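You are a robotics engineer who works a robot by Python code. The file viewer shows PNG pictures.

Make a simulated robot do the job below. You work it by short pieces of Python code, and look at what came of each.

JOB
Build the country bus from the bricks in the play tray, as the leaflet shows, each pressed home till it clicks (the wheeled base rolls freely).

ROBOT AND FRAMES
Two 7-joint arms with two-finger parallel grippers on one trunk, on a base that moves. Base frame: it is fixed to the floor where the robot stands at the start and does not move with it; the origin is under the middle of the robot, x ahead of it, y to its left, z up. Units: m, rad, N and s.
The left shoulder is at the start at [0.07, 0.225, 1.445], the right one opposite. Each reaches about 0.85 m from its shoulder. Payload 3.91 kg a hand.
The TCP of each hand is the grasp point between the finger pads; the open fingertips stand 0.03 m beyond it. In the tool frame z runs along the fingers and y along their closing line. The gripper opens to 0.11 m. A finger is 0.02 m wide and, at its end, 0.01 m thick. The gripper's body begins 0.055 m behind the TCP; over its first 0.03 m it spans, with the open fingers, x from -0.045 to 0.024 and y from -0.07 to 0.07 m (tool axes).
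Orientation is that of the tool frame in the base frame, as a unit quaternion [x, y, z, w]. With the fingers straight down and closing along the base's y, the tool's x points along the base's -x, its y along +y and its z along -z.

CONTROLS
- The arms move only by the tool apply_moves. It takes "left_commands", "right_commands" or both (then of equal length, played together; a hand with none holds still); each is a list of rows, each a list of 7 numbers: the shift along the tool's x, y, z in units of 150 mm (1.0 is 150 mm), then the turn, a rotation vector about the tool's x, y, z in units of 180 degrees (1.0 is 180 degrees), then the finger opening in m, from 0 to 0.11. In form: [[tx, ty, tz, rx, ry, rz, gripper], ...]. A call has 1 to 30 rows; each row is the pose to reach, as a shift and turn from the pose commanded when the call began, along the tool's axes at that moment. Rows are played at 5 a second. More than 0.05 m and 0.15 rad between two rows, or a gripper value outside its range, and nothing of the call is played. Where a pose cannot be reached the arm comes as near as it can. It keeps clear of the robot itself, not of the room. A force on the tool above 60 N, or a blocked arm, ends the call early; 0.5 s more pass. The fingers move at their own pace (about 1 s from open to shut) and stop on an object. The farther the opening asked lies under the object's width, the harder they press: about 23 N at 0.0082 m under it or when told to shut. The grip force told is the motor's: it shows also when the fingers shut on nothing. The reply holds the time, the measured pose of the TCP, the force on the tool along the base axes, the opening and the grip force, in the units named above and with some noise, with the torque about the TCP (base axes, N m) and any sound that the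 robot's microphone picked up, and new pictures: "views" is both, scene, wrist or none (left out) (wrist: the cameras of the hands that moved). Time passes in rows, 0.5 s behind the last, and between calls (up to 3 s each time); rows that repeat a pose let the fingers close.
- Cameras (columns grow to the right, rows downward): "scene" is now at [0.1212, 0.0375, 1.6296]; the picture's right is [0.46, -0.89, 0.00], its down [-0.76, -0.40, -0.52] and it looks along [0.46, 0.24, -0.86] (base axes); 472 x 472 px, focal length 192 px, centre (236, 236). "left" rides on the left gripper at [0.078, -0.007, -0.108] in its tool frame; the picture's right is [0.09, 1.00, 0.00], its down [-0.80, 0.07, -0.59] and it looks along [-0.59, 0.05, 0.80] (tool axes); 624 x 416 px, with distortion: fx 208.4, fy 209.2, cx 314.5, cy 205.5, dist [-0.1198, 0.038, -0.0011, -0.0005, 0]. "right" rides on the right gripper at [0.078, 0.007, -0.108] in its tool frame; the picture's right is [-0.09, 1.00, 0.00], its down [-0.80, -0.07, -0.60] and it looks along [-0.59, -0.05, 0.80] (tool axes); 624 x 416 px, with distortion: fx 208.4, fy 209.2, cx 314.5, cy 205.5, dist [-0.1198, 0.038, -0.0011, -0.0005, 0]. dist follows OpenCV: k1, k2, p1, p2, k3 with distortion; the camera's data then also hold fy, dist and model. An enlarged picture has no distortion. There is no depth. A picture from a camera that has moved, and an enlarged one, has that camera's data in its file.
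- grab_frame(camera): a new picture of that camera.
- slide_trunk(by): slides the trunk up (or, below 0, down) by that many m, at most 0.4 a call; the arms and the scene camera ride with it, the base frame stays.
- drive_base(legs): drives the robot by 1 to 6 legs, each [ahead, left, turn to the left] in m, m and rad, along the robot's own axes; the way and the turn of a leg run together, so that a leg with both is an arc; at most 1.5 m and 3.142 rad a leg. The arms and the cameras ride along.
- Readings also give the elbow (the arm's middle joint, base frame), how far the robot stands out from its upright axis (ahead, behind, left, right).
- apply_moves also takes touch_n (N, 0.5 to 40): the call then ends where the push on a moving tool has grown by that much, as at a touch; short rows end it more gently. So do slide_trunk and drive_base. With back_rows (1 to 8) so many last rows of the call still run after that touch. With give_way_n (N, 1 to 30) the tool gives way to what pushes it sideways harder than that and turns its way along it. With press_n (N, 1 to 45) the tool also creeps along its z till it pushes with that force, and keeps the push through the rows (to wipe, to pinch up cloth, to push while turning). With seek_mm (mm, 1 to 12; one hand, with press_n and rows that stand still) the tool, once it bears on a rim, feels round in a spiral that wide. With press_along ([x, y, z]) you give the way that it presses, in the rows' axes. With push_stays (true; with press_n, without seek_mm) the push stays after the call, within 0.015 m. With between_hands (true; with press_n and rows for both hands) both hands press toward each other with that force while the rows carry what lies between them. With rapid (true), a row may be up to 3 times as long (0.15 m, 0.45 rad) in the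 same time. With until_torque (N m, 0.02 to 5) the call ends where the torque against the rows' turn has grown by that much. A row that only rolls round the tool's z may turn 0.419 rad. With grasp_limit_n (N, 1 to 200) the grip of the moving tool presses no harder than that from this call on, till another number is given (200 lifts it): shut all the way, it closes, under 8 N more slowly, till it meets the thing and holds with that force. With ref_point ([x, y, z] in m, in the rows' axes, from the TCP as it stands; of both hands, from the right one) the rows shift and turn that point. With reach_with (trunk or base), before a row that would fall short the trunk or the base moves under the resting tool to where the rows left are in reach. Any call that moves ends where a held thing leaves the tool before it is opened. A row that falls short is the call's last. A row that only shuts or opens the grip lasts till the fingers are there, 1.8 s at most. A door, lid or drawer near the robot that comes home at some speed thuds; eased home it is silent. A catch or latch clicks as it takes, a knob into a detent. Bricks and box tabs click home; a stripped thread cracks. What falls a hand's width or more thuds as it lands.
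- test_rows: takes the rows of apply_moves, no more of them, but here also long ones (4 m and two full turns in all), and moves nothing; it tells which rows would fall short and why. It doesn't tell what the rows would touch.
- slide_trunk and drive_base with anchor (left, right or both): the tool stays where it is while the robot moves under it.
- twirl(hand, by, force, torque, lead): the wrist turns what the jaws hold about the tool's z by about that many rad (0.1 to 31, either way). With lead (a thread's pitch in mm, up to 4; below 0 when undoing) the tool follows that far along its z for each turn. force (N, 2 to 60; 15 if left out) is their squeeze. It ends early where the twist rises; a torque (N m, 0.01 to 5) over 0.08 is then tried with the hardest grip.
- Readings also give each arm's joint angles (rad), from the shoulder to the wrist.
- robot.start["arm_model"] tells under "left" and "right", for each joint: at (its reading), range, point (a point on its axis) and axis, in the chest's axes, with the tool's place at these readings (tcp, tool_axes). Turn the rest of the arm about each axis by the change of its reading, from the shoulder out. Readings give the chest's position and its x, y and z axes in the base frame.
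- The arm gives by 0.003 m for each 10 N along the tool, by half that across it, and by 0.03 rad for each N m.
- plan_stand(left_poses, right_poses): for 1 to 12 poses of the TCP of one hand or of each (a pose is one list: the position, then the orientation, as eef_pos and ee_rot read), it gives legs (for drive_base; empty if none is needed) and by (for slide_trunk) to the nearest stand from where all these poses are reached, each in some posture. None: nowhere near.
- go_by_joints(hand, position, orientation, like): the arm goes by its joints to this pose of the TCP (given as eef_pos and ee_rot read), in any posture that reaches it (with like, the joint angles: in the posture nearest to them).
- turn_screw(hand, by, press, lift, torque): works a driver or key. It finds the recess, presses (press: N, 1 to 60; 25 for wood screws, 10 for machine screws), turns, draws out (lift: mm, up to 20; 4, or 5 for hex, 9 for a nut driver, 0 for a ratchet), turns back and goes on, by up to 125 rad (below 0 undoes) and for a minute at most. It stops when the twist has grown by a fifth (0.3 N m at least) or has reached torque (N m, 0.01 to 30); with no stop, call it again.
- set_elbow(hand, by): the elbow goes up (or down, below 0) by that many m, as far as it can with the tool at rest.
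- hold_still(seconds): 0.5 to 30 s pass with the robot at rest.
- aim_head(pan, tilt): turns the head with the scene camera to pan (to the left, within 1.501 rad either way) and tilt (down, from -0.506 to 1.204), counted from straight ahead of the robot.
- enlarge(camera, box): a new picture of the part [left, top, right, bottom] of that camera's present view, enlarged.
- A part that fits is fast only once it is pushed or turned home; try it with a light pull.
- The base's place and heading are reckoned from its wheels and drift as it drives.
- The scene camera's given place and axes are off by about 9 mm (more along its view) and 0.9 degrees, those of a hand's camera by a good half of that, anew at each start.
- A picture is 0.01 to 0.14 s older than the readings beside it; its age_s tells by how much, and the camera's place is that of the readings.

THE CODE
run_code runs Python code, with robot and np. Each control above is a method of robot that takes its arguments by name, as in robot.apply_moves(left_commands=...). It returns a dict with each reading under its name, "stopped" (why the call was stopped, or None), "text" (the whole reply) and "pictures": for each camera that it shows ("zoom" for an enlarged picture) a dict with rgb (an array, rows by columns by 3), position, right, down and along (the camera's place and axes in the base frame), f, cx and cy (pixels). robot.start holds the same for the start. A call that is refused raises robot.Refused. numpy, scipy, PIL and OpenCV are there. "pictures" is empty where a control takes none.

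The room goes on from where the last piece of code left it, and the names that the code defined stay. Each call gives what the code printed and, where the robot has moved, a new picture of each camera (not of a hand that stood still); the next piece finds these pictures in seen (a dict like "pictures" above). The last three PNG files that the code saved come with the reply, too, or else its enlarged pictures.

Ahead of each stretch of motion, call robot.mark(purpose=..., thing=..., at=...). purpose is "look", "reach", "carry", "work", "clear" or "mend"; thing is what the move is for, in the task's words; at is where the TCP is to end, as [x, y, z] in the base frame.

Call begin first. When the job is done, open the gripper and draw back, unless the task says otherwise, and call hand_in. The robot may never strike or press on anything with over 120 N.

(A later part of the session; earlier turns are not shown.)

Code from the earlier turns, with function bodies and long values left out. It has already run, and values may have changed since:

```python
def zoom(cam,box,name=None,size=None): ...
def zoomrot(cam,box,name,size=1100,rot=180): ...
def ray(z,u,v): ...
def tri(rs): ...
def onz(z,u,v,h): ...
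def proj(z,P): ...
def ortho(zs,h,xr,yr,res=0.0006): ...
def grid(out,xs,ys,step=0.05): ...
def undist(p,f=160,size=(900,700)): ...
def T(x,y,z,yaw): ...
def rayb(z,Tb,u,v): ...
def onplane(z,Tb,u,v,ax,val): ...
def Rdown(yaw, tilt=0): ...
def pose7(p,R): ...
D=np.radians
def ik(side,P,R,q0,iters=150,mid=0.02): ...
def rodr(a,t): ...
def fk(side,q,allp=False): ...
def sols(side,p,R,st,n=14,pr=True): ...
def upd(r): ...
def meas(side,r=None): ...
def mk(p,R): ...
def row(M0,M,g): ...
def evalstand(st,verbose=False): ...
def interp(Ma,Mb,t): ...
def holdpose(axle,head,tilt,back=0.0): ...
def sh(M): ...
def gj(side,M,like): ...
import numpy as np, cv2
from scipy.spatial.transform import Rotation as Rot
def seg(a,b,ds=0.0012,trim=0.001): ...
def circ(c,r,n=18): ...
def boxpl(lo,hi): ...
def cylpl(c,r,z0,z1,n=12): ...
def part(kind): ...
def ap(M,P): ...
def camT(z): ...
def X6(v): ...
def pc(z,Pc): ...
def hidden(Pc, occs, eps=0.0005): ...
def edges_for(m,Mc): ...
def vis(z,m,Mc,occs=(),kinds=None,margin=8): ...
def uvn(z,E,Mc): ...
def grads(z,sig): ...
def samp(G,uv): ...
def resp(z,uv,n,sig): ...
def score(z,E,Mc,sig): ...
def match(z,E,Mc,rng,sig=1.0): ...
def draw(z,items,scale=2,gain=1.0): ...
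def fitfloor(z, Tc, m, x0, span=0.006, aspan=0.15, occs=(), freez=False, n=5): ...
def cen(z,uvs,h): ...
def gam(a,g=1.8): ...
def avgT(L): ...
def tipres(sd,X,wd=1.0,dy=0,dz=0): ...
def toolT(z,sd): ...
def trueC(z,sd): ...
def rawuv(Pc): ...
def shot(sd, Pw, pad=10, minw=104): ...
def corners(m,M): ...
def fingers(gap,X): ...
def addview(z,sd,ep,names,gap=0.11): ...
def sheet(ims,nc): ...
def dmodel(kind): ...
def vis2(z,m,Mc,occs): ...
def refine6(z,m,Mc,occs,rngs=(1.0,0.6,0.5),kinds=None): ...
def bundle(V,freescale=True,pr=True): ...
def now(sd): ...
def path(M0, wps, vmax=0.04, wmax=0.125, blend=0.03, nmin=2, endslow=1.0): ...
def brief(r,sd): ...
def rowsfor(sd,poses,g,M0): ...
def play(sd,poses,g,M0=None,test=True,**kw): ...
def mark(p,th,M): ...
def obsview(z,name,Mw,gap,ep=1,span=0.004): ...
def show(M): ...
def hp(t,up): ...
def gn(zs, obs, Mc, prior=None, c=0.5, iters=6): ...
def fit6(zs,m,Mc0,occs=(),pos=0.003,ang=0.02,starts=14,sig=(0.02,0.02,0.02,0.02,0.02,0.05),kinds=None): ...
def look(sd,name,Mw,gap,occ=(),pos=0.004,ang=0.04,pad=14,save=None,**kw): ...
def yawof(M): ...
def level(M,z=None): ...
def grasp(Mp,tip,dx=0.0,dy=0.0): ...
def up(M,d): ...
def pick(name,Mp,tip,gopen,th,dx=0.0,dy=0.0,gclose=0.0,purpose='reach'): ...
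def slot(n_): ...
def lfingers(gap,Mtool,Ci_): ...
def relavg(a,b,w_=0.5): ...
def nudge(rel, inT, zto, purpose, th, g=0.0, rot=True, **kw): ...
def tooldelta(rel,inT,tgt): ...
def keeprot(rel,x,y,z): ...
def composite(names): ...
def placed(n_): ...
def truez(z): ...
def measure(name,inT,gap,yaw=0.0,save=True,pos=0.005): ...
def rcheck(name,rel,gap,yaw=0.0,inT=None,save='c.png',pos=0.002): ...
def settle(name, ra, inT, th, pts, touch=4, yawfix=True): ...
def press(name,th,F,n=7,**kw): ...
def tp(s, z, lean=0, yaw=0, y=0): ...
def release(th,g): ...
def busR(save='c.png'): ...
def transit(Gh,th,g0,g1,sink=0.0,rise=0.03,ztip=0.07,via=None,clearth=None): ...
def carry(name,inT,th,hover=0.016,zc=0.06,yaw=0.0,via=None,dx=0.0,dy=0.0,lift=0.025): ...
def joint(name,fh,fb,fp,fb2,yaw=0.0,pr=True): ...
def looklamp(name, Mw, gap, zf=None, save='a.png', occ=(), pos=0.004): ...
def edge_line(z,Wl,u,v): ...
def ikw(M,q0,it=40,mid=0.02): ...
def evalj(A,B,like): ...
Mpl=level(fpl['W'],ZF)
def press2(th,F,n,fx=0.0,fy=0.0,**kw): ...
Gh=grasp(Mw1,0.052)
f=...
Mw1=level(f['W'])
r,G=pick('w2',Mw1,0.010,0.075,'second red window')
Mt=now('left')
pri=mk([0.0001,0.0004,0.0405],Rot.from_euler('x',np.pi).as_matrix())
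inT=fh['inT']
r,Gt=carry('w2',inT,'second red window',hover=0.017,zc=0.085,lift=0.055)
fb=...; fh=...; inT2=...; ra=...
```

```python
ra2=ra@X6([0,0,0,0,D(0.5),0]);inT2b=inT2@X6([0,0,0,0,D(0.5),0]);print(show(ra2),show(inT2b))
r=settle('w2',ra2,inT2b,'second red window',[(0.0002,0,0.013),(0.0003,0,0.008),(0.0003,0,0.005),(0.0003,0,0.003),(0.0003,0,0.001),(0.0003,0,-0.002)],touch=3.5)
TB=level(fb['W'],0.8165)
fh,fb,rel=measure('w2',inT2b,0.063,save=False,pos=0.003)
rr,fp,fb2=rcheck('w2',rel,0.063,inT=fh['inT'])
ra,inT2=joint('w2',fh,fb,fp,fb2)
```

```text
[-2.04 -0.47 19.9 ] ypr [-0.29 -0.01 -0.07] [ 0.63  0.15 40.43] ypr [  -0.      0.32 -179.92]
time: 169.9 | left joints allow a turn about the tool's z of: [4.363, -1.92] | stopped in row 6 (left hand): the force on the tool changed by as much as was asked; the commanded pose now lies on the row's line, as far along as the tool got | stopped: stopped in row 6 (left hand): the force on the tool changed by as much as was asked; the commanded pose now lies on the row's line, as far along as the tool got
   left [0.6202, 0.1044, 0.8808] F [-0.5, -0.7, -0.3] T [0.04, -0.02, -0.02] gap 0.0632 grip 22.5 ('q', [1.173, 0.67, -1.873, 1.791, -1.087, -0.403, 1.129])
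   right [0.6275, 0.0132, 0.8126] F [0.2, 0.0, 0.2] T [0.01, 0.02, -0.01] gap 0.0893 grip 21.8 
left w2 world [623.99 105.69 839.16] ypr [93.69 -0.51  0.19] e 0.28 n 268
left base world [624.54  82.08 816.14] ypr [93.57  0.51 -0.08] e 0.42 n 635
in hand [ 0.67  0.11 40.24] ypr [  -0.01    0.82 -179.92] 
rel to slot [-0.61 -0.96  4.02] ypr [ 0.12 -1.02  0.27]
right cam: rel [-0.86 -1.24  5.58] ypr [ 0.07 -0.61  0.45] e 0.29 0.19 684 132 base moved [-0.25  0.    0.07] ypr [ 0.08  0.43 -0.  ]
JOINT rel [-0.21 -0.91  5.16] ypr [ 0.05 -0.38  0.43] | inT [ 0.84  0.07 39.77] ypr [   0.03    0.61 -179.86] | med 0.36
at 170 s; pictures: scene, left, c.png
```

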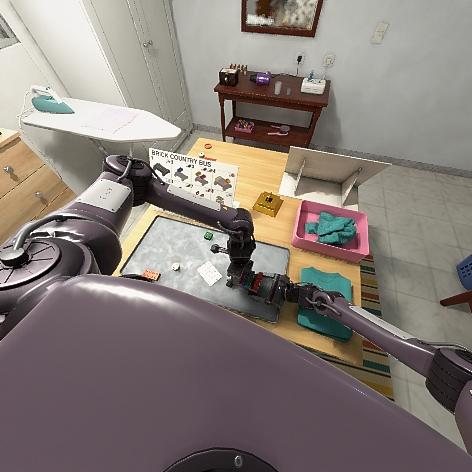

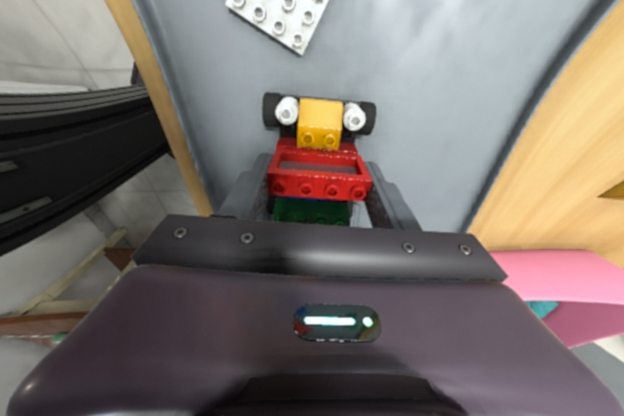

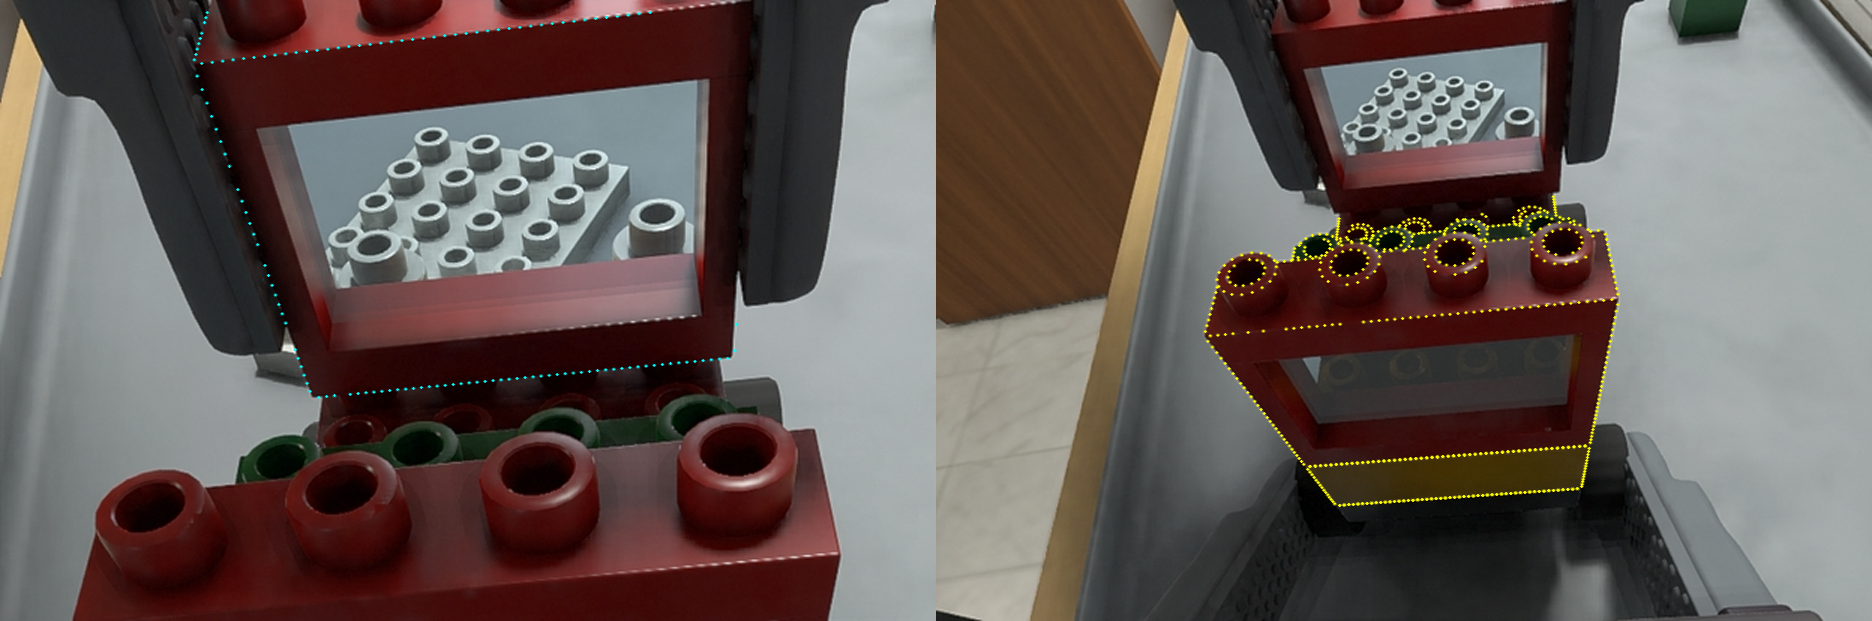

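```python
ra2=ra@X6([0,0,0,0,D(0.3),0]);inT2b=inT2@X6([0,0,0,0,D(0.3),0])
r=settle('w2',ra2,inT2b,'second red window',[(0.0002,0.0001,0.0052),(0.0002,0.0001,0.0035),(0.0002,0.0001,0.0015),(0.0002,0.0001,-0.0015)],touch=3.5)
fh,fb,rel=measure('w2',inT2b,0.063,save=False,pos=0.003)
rr,fp,fb2=rcheck('w2',rel,0.063,inT=fh['inT'])
ra,inT2=joint('w2',fh,fb,fp,fb2)
```

```text
time: 171.1 | left joints allow a turn about the tool's z of: [4.363, -1.92] | stopped in row 4 (left hand): the force on the tool changed by as much as was asked; the commanded pose now lies on the row's line, as far along as the tool got | stopped: stopped in row 4 (left hand): the force on the tool changed by as much as was asked; the commanded pose now lies on the row's line, as far along as the tool got
   left [0.6209, 0.1048, 0.8792] F [0.0, -0.1, -0.1] T [-0.04, 0.0, -0.02] gap 0.0632 grip 23.3 ('q', [1.168, 0.674, -1.874, 1.796, -1.08, -0.415, 1.127])
   right [0.6276, 0.0132, 0.8125] F [-0.8, 0.6, 0.3] T [-0.01, -0.05, -0.01] gap 0.0893 grip 21.7 
left w2 world [621.41 106.91 839.91] ypr [93.62 -1.27  0.  ] e 0.43 n 259
left base world [623.17  81.93 817.15] ypr [93.55  0.17 -0.04] e 0.41 n 628
in hand [ 1.99 -0.11 39.04] ypr [   0.05    1.66 -179.83] 
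rel to slot [0.97 0.2  3.63] ypr [ 0.07 -1.43  0.04]
right cam: rel [-1.41 -0.56  4.52] ypr [ 0.1  -1.09  0.04] e 0.31 0.2 715 140 base moved [-0.4  -0.05  0.46] ypr [ 0.04  0.01 -0.01]
JOINT rel [0.92 0.22 3.56] ypr [ 0.07 -1.06  0.05] | inT [ 1.87 -0.11 39.26] ypr [   0.04    1.66 -179.79] | med 0.4
at 171 s; pictures: scene, c.png
```

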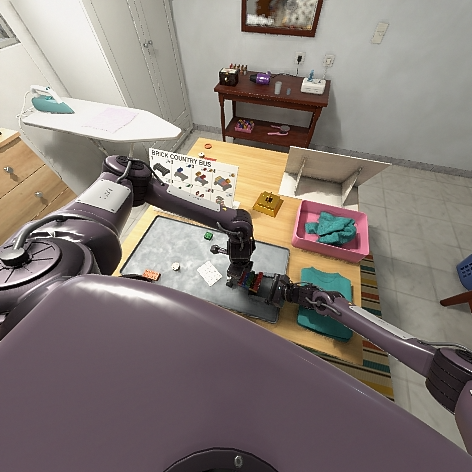

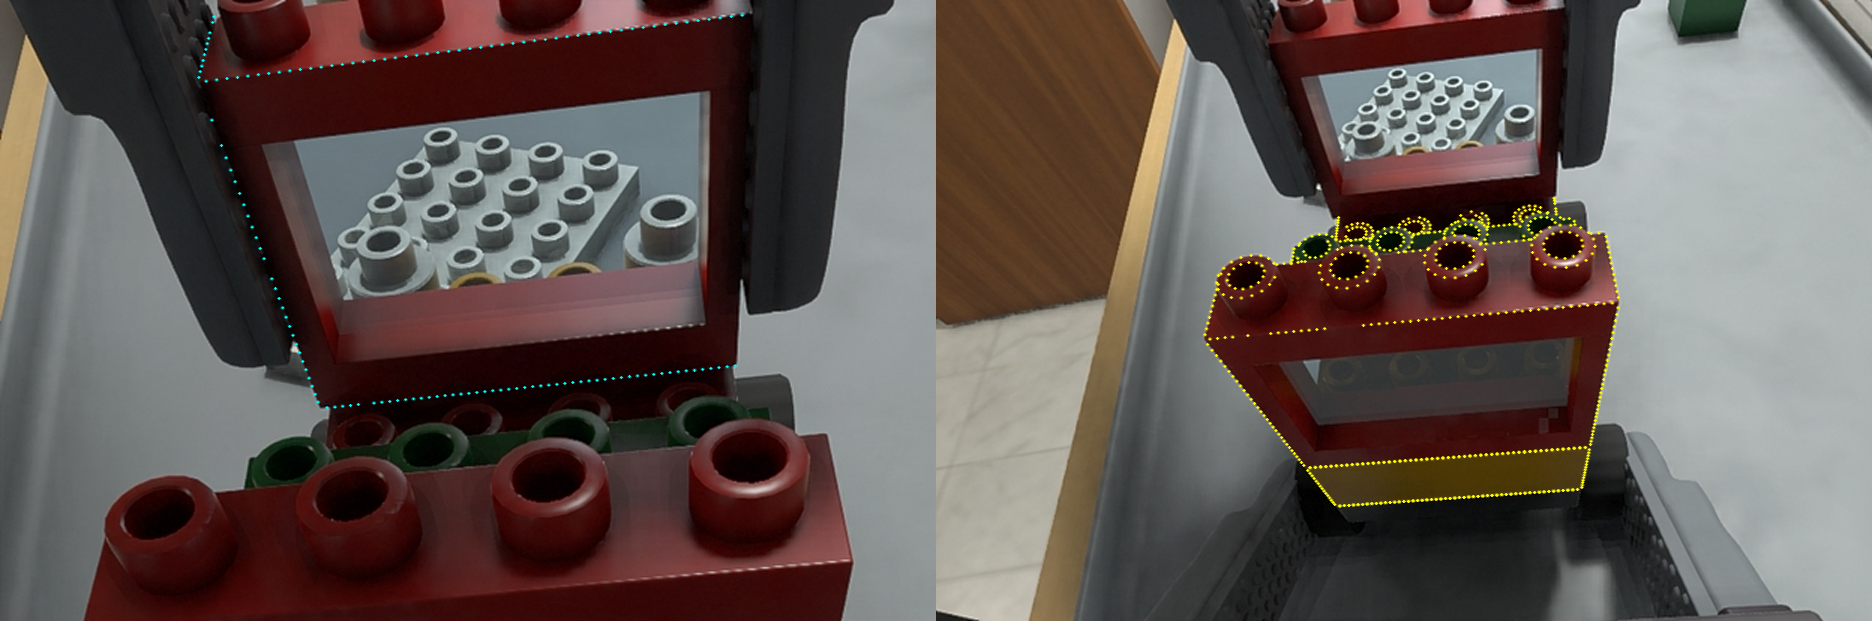

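```python
Mt=now('left');pri=mk([0.0007,0.00015,0.0399],Rot.from_euler('x',np.pi).as_matrix())
fh=look('left','w2',Mt@pri,0.063,pos=0.0005,ang=0.003,starts=8,sig=(0.001,0.001,0.001,0.005,0.003,0.005),save='a.png');print(show(fh['inT']))
rel=np.linalg.inv(fb['W']@slot('w2'))@fh['W'];print(show(rel))
rr,fp,fb2=rcheck('w2',rel,0.063,inT=fh['inT'],save=None,pos=0.001)
ra,inT2=joint('w2',fh,fb,fp,fb2)
```

```text
left w2 world [621.71 105.73 839.25] ypr [93.7   0.38 -0.13] e 0.29 n 281
[ 0.8   0.12 39.71] ypr [  -0.04    0.02 -179.96]
[-0.22 -0.03  2.97] ypr [ 0.16  0.21 -0.09]
right cam: rel [0.01 0.02 3.38] ypr [0.03 0.54 0.02] e 0.31 0.16 715 112 base moved [-0.4  -0.05  0.45] ypr [ 0.05  0.01 -0.02]
JOINT rel [-0.08  0.08  3.43] ypr [0.1  0.39 0.04] | inT [ 0.86  0.03 39.5 ] ypr [  -0.     -0.04 -179.84] | med 0.34
at 171 s; pictures: a.png
```

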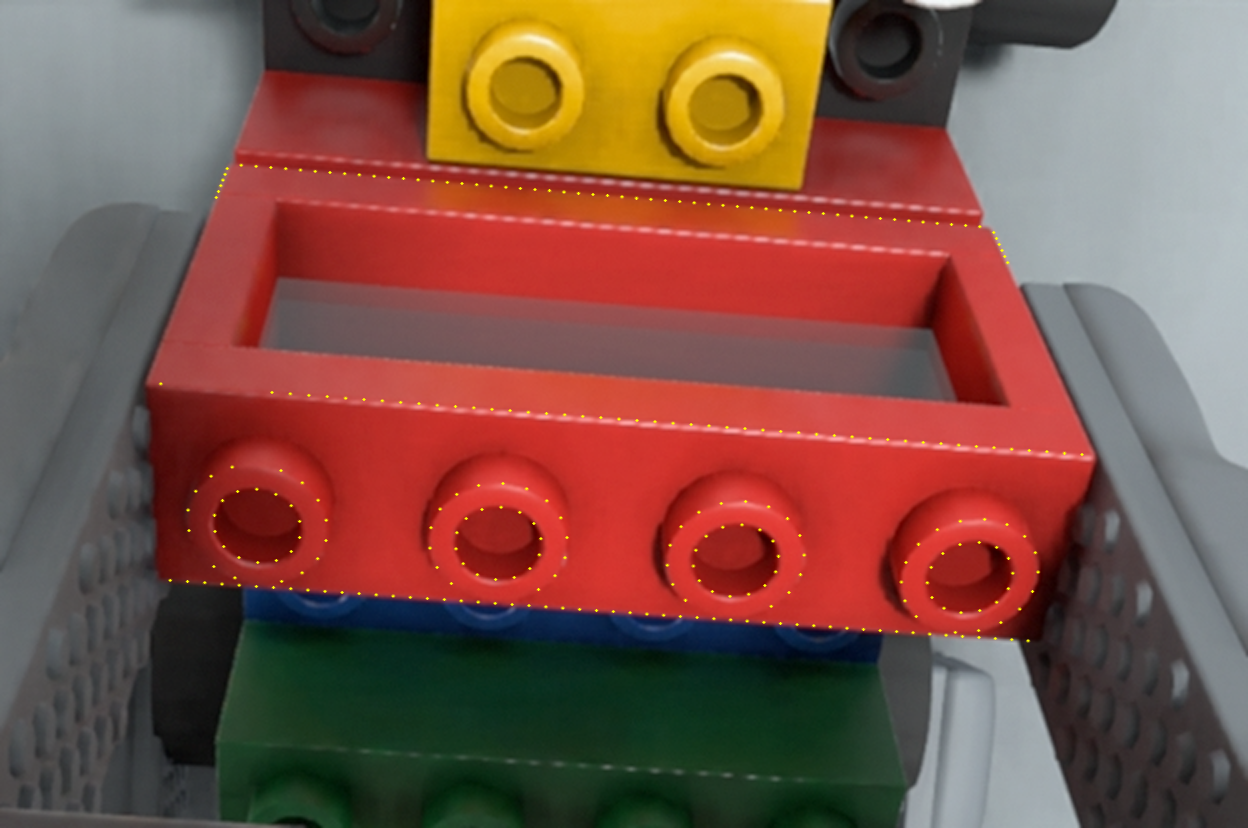

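```python
r=press2('second red window',21,7,fx=0.0008)
Mt=now('left')
fh=look('left','w2',Mt@inT2,0.063,pos=0.0005,ang=0.003,starts=8,sig=(0.001,0.001,0.001,0.005,0.003,0.005),save='a.png');print(show(fh['inT']))
fb=look('left','base',TB,0.063,[('w2',fh['W'])],pos=0.003,ang=0.015,pad=6)
rel=np.linalg.inv(fb['W']@slot('w2'))@fh['W'];print(show(rel))
rr,fp,fb2=rcheck('w2',rel,0.063,inT=fh['inT'],pos=0.001)
ra,inT3=joint('w2',fh,fb,fp,fb2)
```

```text
time: 172.7 | left joints allow a turn about the tool's z of: [4.363, -2.094] | heard: click | stopped: None
   left [0.6213, 0.1045, 0.8753] F [-2.5, 0.5, 18.9] T [-0.01, 0.08, 0.04] gap 0.0632 grip 23.5 ('q', [1.159, 0.672, -1.874, 1.78, -1.07, -0.414, 1.112])
   right [0.6266, 0.0126, 0.8115] F [1.0, -0.8, 0.0] T [-0.04, 0.03, -0.01] gap 0.0893 grip 21.6 
left w2 world [621.93 105.38 835.81] ypr [93.56  0.63 -0.11] e 0.46 n 274
[ 0.64 -0.   39.71] ypr [  -0.06   -0.13 -179.81]
left base world [623.5   81.61 816.5 ] ypr [93.37  0.2  -0.19] e 0.4 n 683
[-0.25  0.11  0.19] ypr [0.19 0.43 0.08]
right cam: rel [0.14 0.03 0.39] ypr [-0.02  0.15  0.1 ] e 0.32 0.2 720 138 base moved [-0.3  -0.07  0.39] ypr [ 0.03  0.11 -0.02]
JOINT rel [-0.22  0.12  0.38] ypr [0.2  0.43 0.17] | inT [ 0.65 -0.02 39.6 ] ypr [  -0.08   -0.2  -179.8 ] | med 0.36
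at 173 s; pictures: scene, left, a.png, c.png
```

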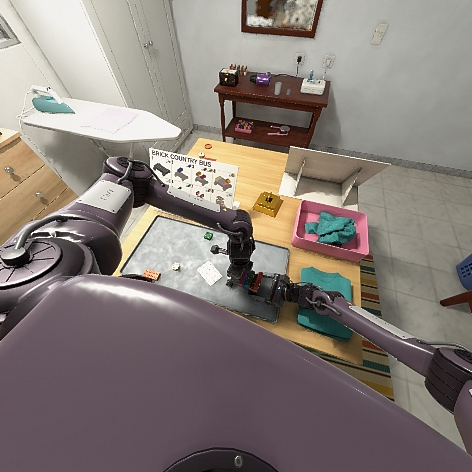

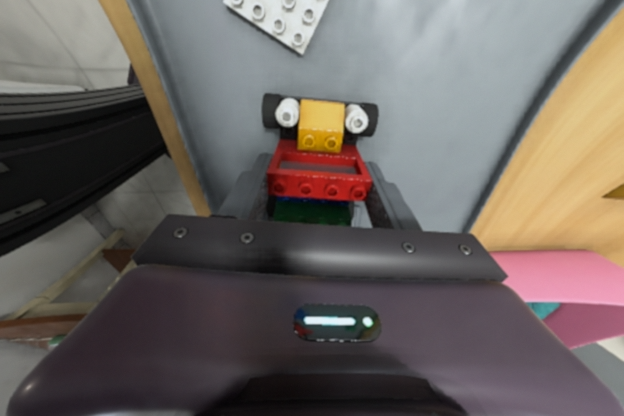

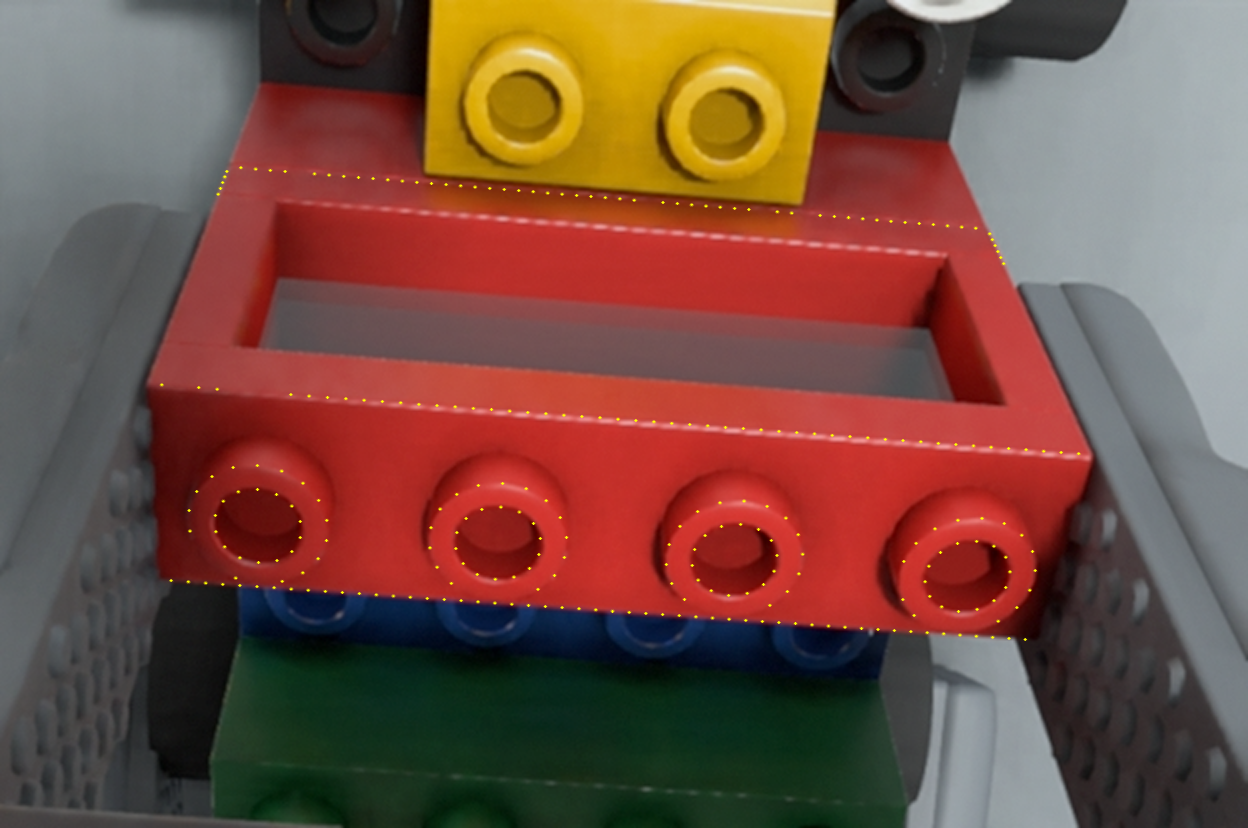

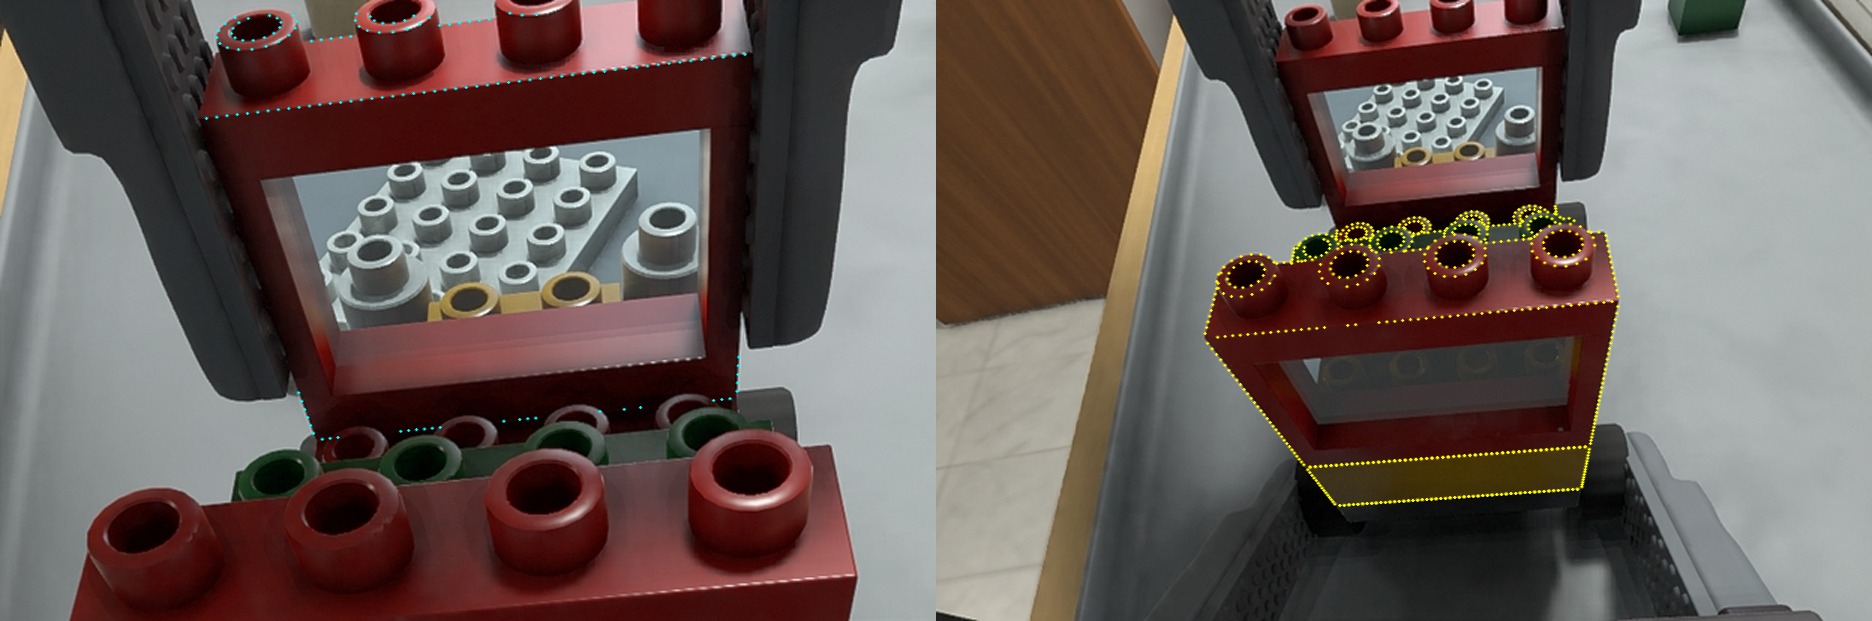

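```python
placed('w2');TB=level(fb['W'],0.8165)
r=release('second red window',0.074)
Gh=grasp(Mpl,0.026)
r=transit(Gh,'white roof plate',0.074,0.076,sink=0.005,rise=0.04)
if r and not r['stopped']:
    f=look('left','plate',Mpl,0.076,pos=0.004,ang=0.03,save='a.png');print(show(f['inT']))
    busR()
```

```text
time: 174.4 | left joints allow a turn about the tool's z of: [4.363, -1.92] | stopped: None
   left [0.6203, 0.1051, 0.8755] F [0.0, 0.2, 0.5] T [-0.02, -0.02, -0.02] gap 0.0741 grip 0.0 ('q', [1.157, 0.674, -1.873, 1.791, -1.073, -0.421, 1.121])
   right [0.6266, 0.0129, 0.812] F [-0.6, -0.4, 0.0] T [-0.03, -0.03, 0.04] gap 0.0893 grip 21.9 
time: 176.6 | left joints allow a turn about the tool's z of: [3.491, -2.793] | stopped: None
   left [0.5865, 0.2334, 0.8376] F [-0.4, -0.2, -0.3] T [0.02, 0.01, 0.0] gap 0.076 grip 0.1 ('q', [1.101, 1.016, -1.984, 1.808, -0.82, -0.401, 0.312])
   right [0.6266, 0.0134, 0.8113] F [0.6, 0.0, -0.2] T [-0.04, -0.01, -0.04] gap 0.0893 grip 21.3 
left plate world [587.4  228.16 783.58] ypr [68.43  0.02 -0.3 ] e 0.27 n 986
[-5.08  2.37 54.33] ypr [  0.23   0.07 179.59]
bus from right: e 0.35 892 moved [-0.28 -0.02  0.48] ypr [0.01 0.22 0.08]
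at 177 s; pictures: scene, left, a.png, c.png
```

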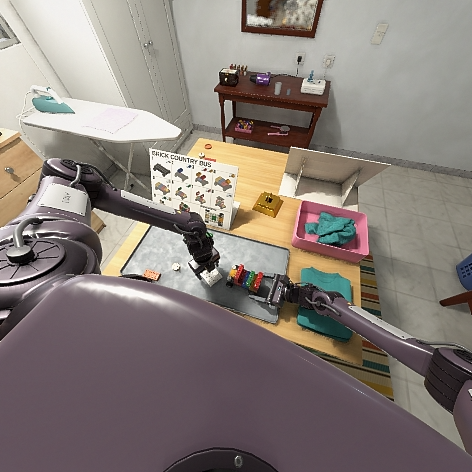

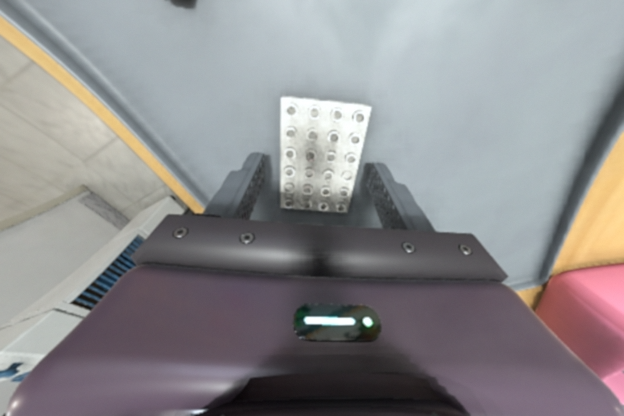

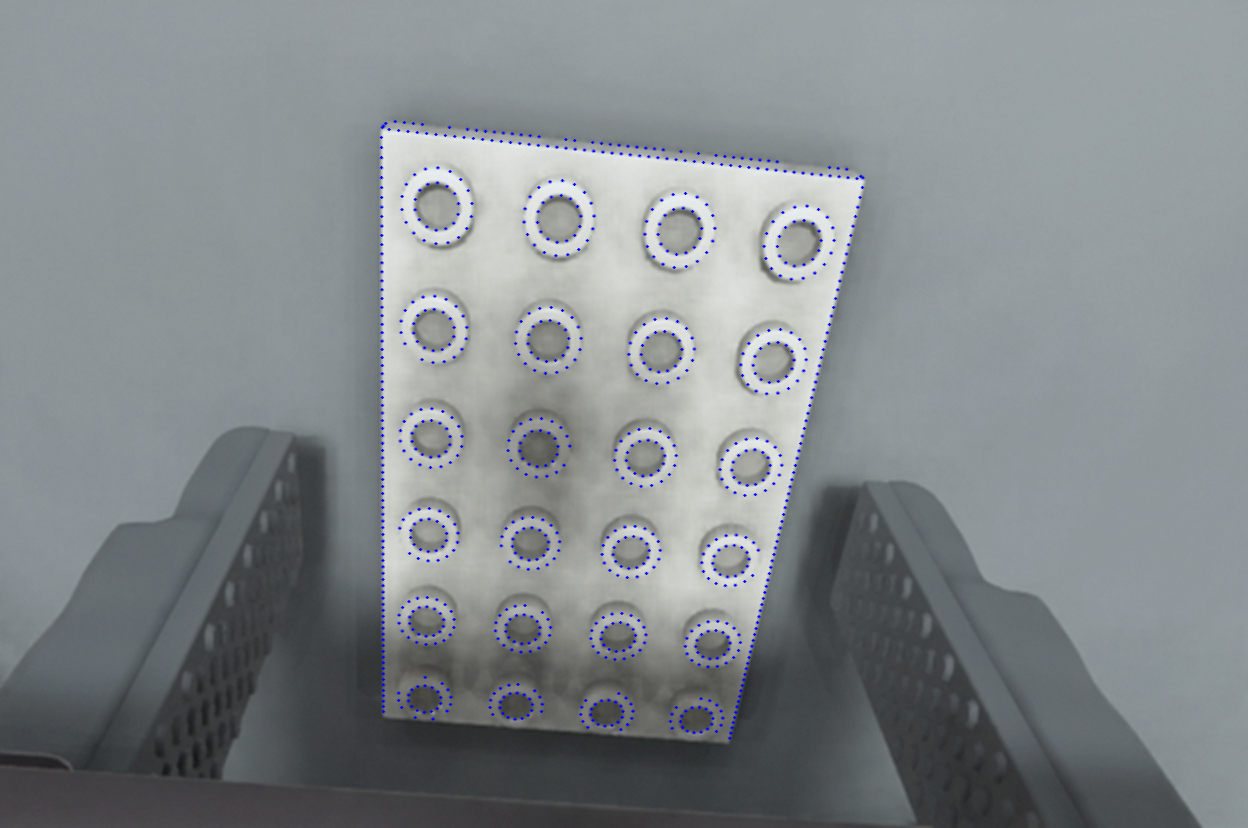

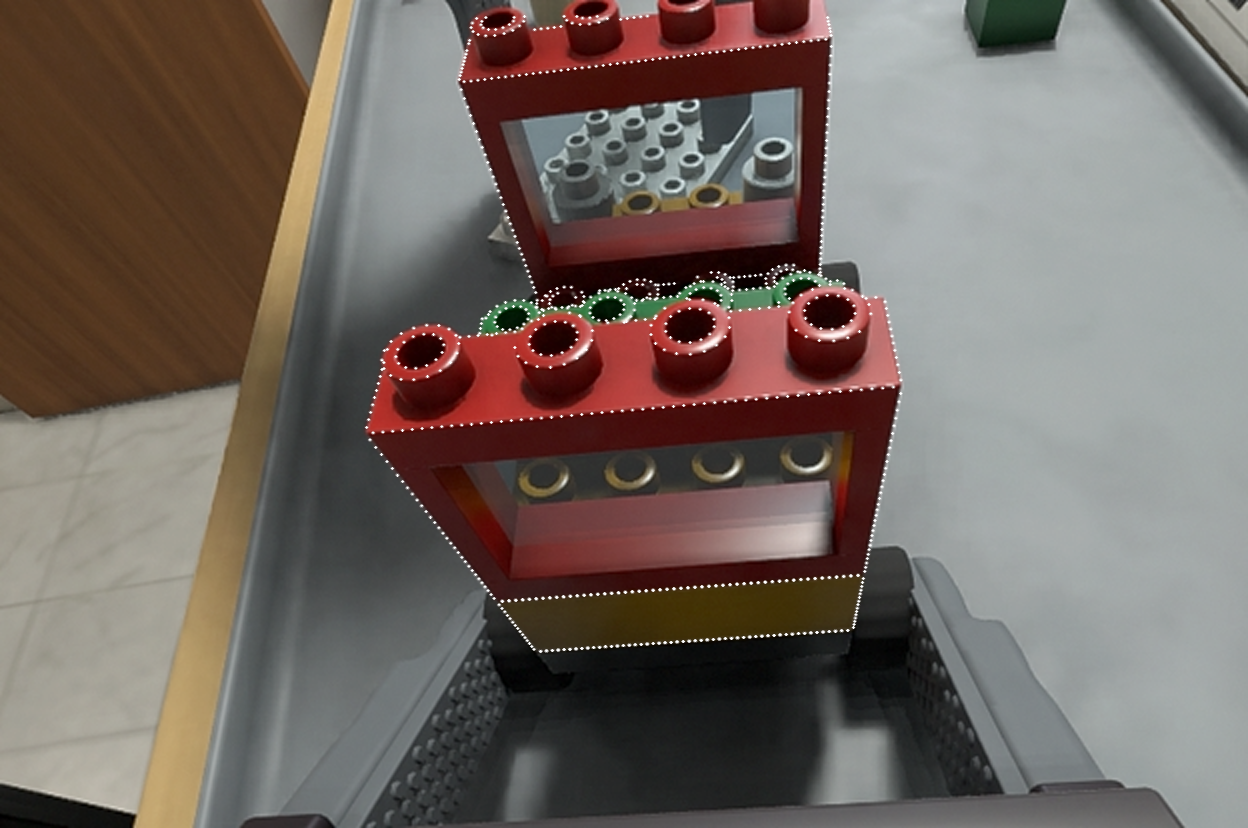

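```python
Mpl=level(f['W']);M0=f['tool'];G=grasp(Mpl,0.0008)
ps=[]
for u,v in((0.6,0.35),(1,0.7),(1,0.9),(1,1)):
    M=interp(M0,G,u);M[2,3]=M0[2,3]+(G[2,3]-M0[2,3])*v;ps.append(M)
mark('reach','white roof plate',G)
r=play('left',ps,0.075,M0,test=False,touch_n=4)
f=look('left','plate',Mpl,0.075,pos=0.002,ang=0.02);print(show(f['inT']))
if not r['stopped'] and f['inT'][2,3]<0.0322:
    r=upd(robot.apply_moves(left_commands=[[0,0,0,0,0,0,0.0]]));brief(r,'left')
    fh=look('left','plate',Mpl,0.062,pos=0.002,ang=0.02,save='a.png');inT=fh['inT'];print(show(inT))
```

```text
time: 178.1 | left joints allow a turn about the tool's z of: [3.491, -2.967] | stopped: None
   left [0.5873, 0.2282, 0.8148] F [1.0, 0.6, 3.0] T [0.03, 0.06, -0.03] gap 0.0753 grip 0.1 ('q', [1.103, 0.956, -2.044, 1.756, -0.759, -0.393, 0.316])
   right [0.6265, 0.0133, 0.8113] F [-0.2, -0.5, 0.3] T [-0.01, -0.05, 0.0] gap 0.0893 grip 21.9 
left plate world [587.49 227.84 784.32] ypr [68.38  0.21 -0.25] e 0.29 n 852
[ 0.47 -0.63 30.96] ypr [ -0.16  -0.09 179.86]
time: 179.3 | left joints allow a turn about the tool's z of: [3.491, -2.967] | stopped: None
   left [0.5875, 0.228, 0.8149] F [0.2, -0.6, 3.8] T [0.04, 0.09, 0.03] gap 0.0631 grip 22.9 ('q', [1.103, 0.955, -2.044, 1.754, -0.761, -0.391, 0.316])
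   right [0.6265, 0.013, 0.8113] F [-0.1, 0.6, 0.1] T [-0.01, -0.03, -0.04] gap 0.0893 grip 21.3 
left plate world [588.5  227.42 784.22] ypr [68.29  0.28 -0.17] e 0.3 n 826
[ 0.53  0.16 31.06] ypr [ -0.02  -0.16 179.89]
at 179 s; pictures: scene, left, a.png
```

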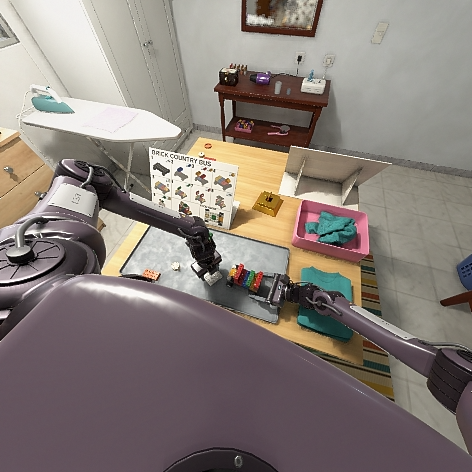

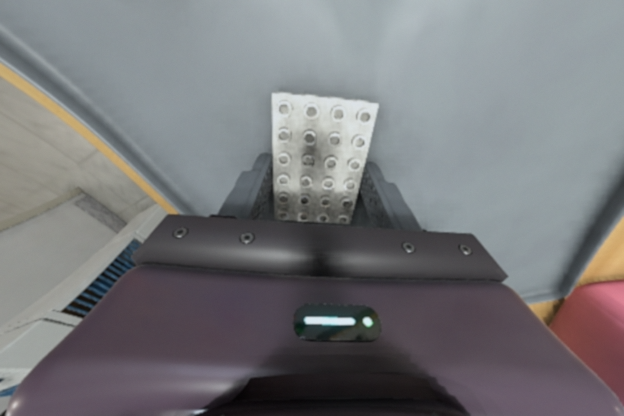

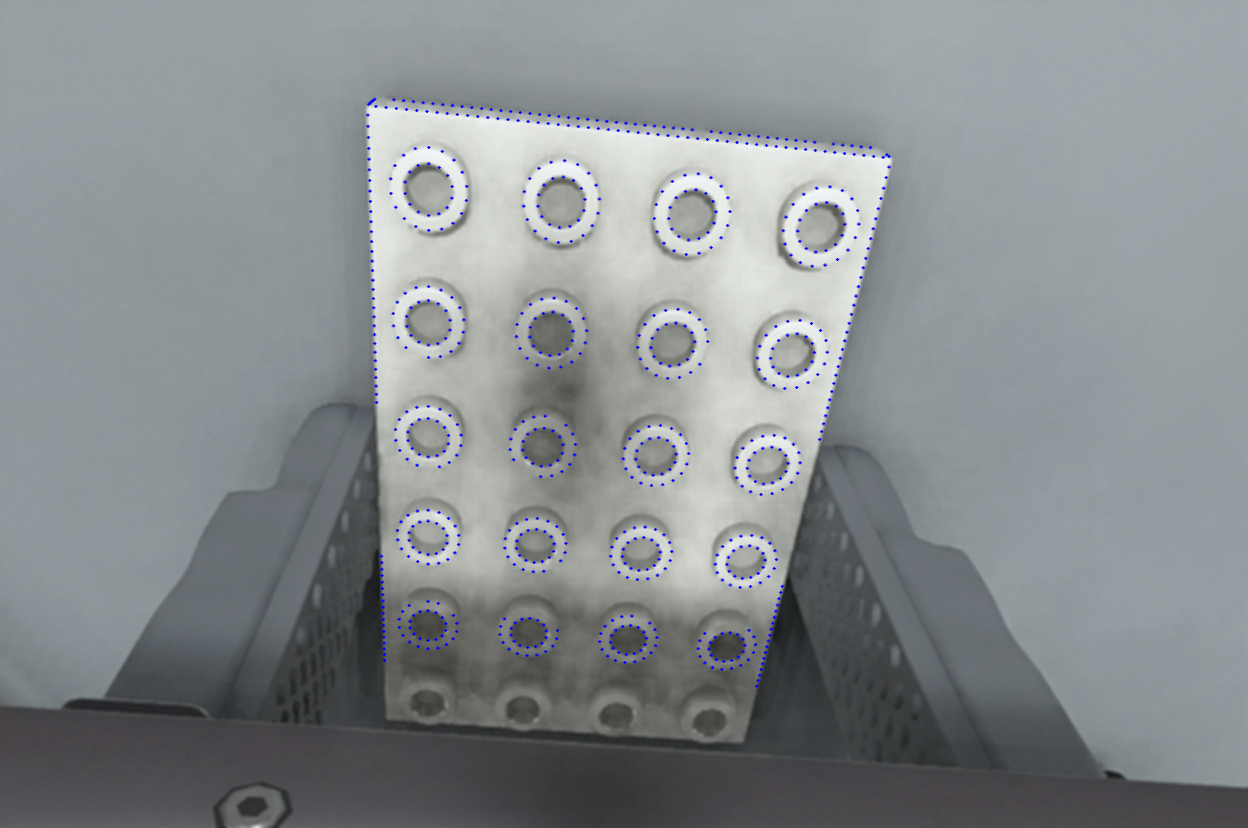

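```python
r,Gt=carry('plate',inT,'white roof plate',hover=0.019,zc=0.12,lift=0.085)
if r and not r['stopped']:
    fh,fb,rel=measure('plate',inT,0.063)
    rr,fp,fb2=rcheck('plate',rel,0.063,inT=fh['inT'])
    ra,inT2=joint('plate',fh,fb,fp,fb2)
```

```text
time: 181.7 | left joints allow a turn about the tool's z of: [4.712, -1.745] | stopped: None
   left [0.6213, 0.0624, 0.9225] F [0.2, 0.0, -0.1] T [0.02, -0.01, 0.0] gap 0.0631 grip 22.9 ('q', [1.241, 0.565, -1.817, 1.85, -1.241, -0.374, 1.311])
   right [0.6277, 0.0138, 0.8121] F [0.2, -0.1, -0.2] T [-0.02, -0.01, -0.02] gap 0.0893 grip 22.1 
left plate world [621.99  64.67 892.82] ypr [93.02 -0.28 -0.29] e 0.22 n 795
left base world [623.17  82.37 817.63] ypr [93.54 -0.18 -0.15] e 0.36 n 687
in hand [ 0.59  0.18 30.98] ypr [ -0.04   0.04 179.81] 
rel to slot [-1.36  2.08 17.65] ypr [-0.51 -0.11 -0.15]
right cam: rel [-1.99  2.24 17.82] ypr [-0.36 -0.77  0.18] e 0.32 0.36 714 278 base moved [-0.16 -0.08  0.15] ypr [-0.01  0.33  0.  ]
JOINT rel [-1.59  2.19 17.49] ypr [-0.54 -0.59  0.08] | inT [ 0.61  0.15 31.01] ypr [  -0.02    0.28 -179.92] | med 0.31
at 182 s; pictures: scene, left, a.png, b.png, c.png
```

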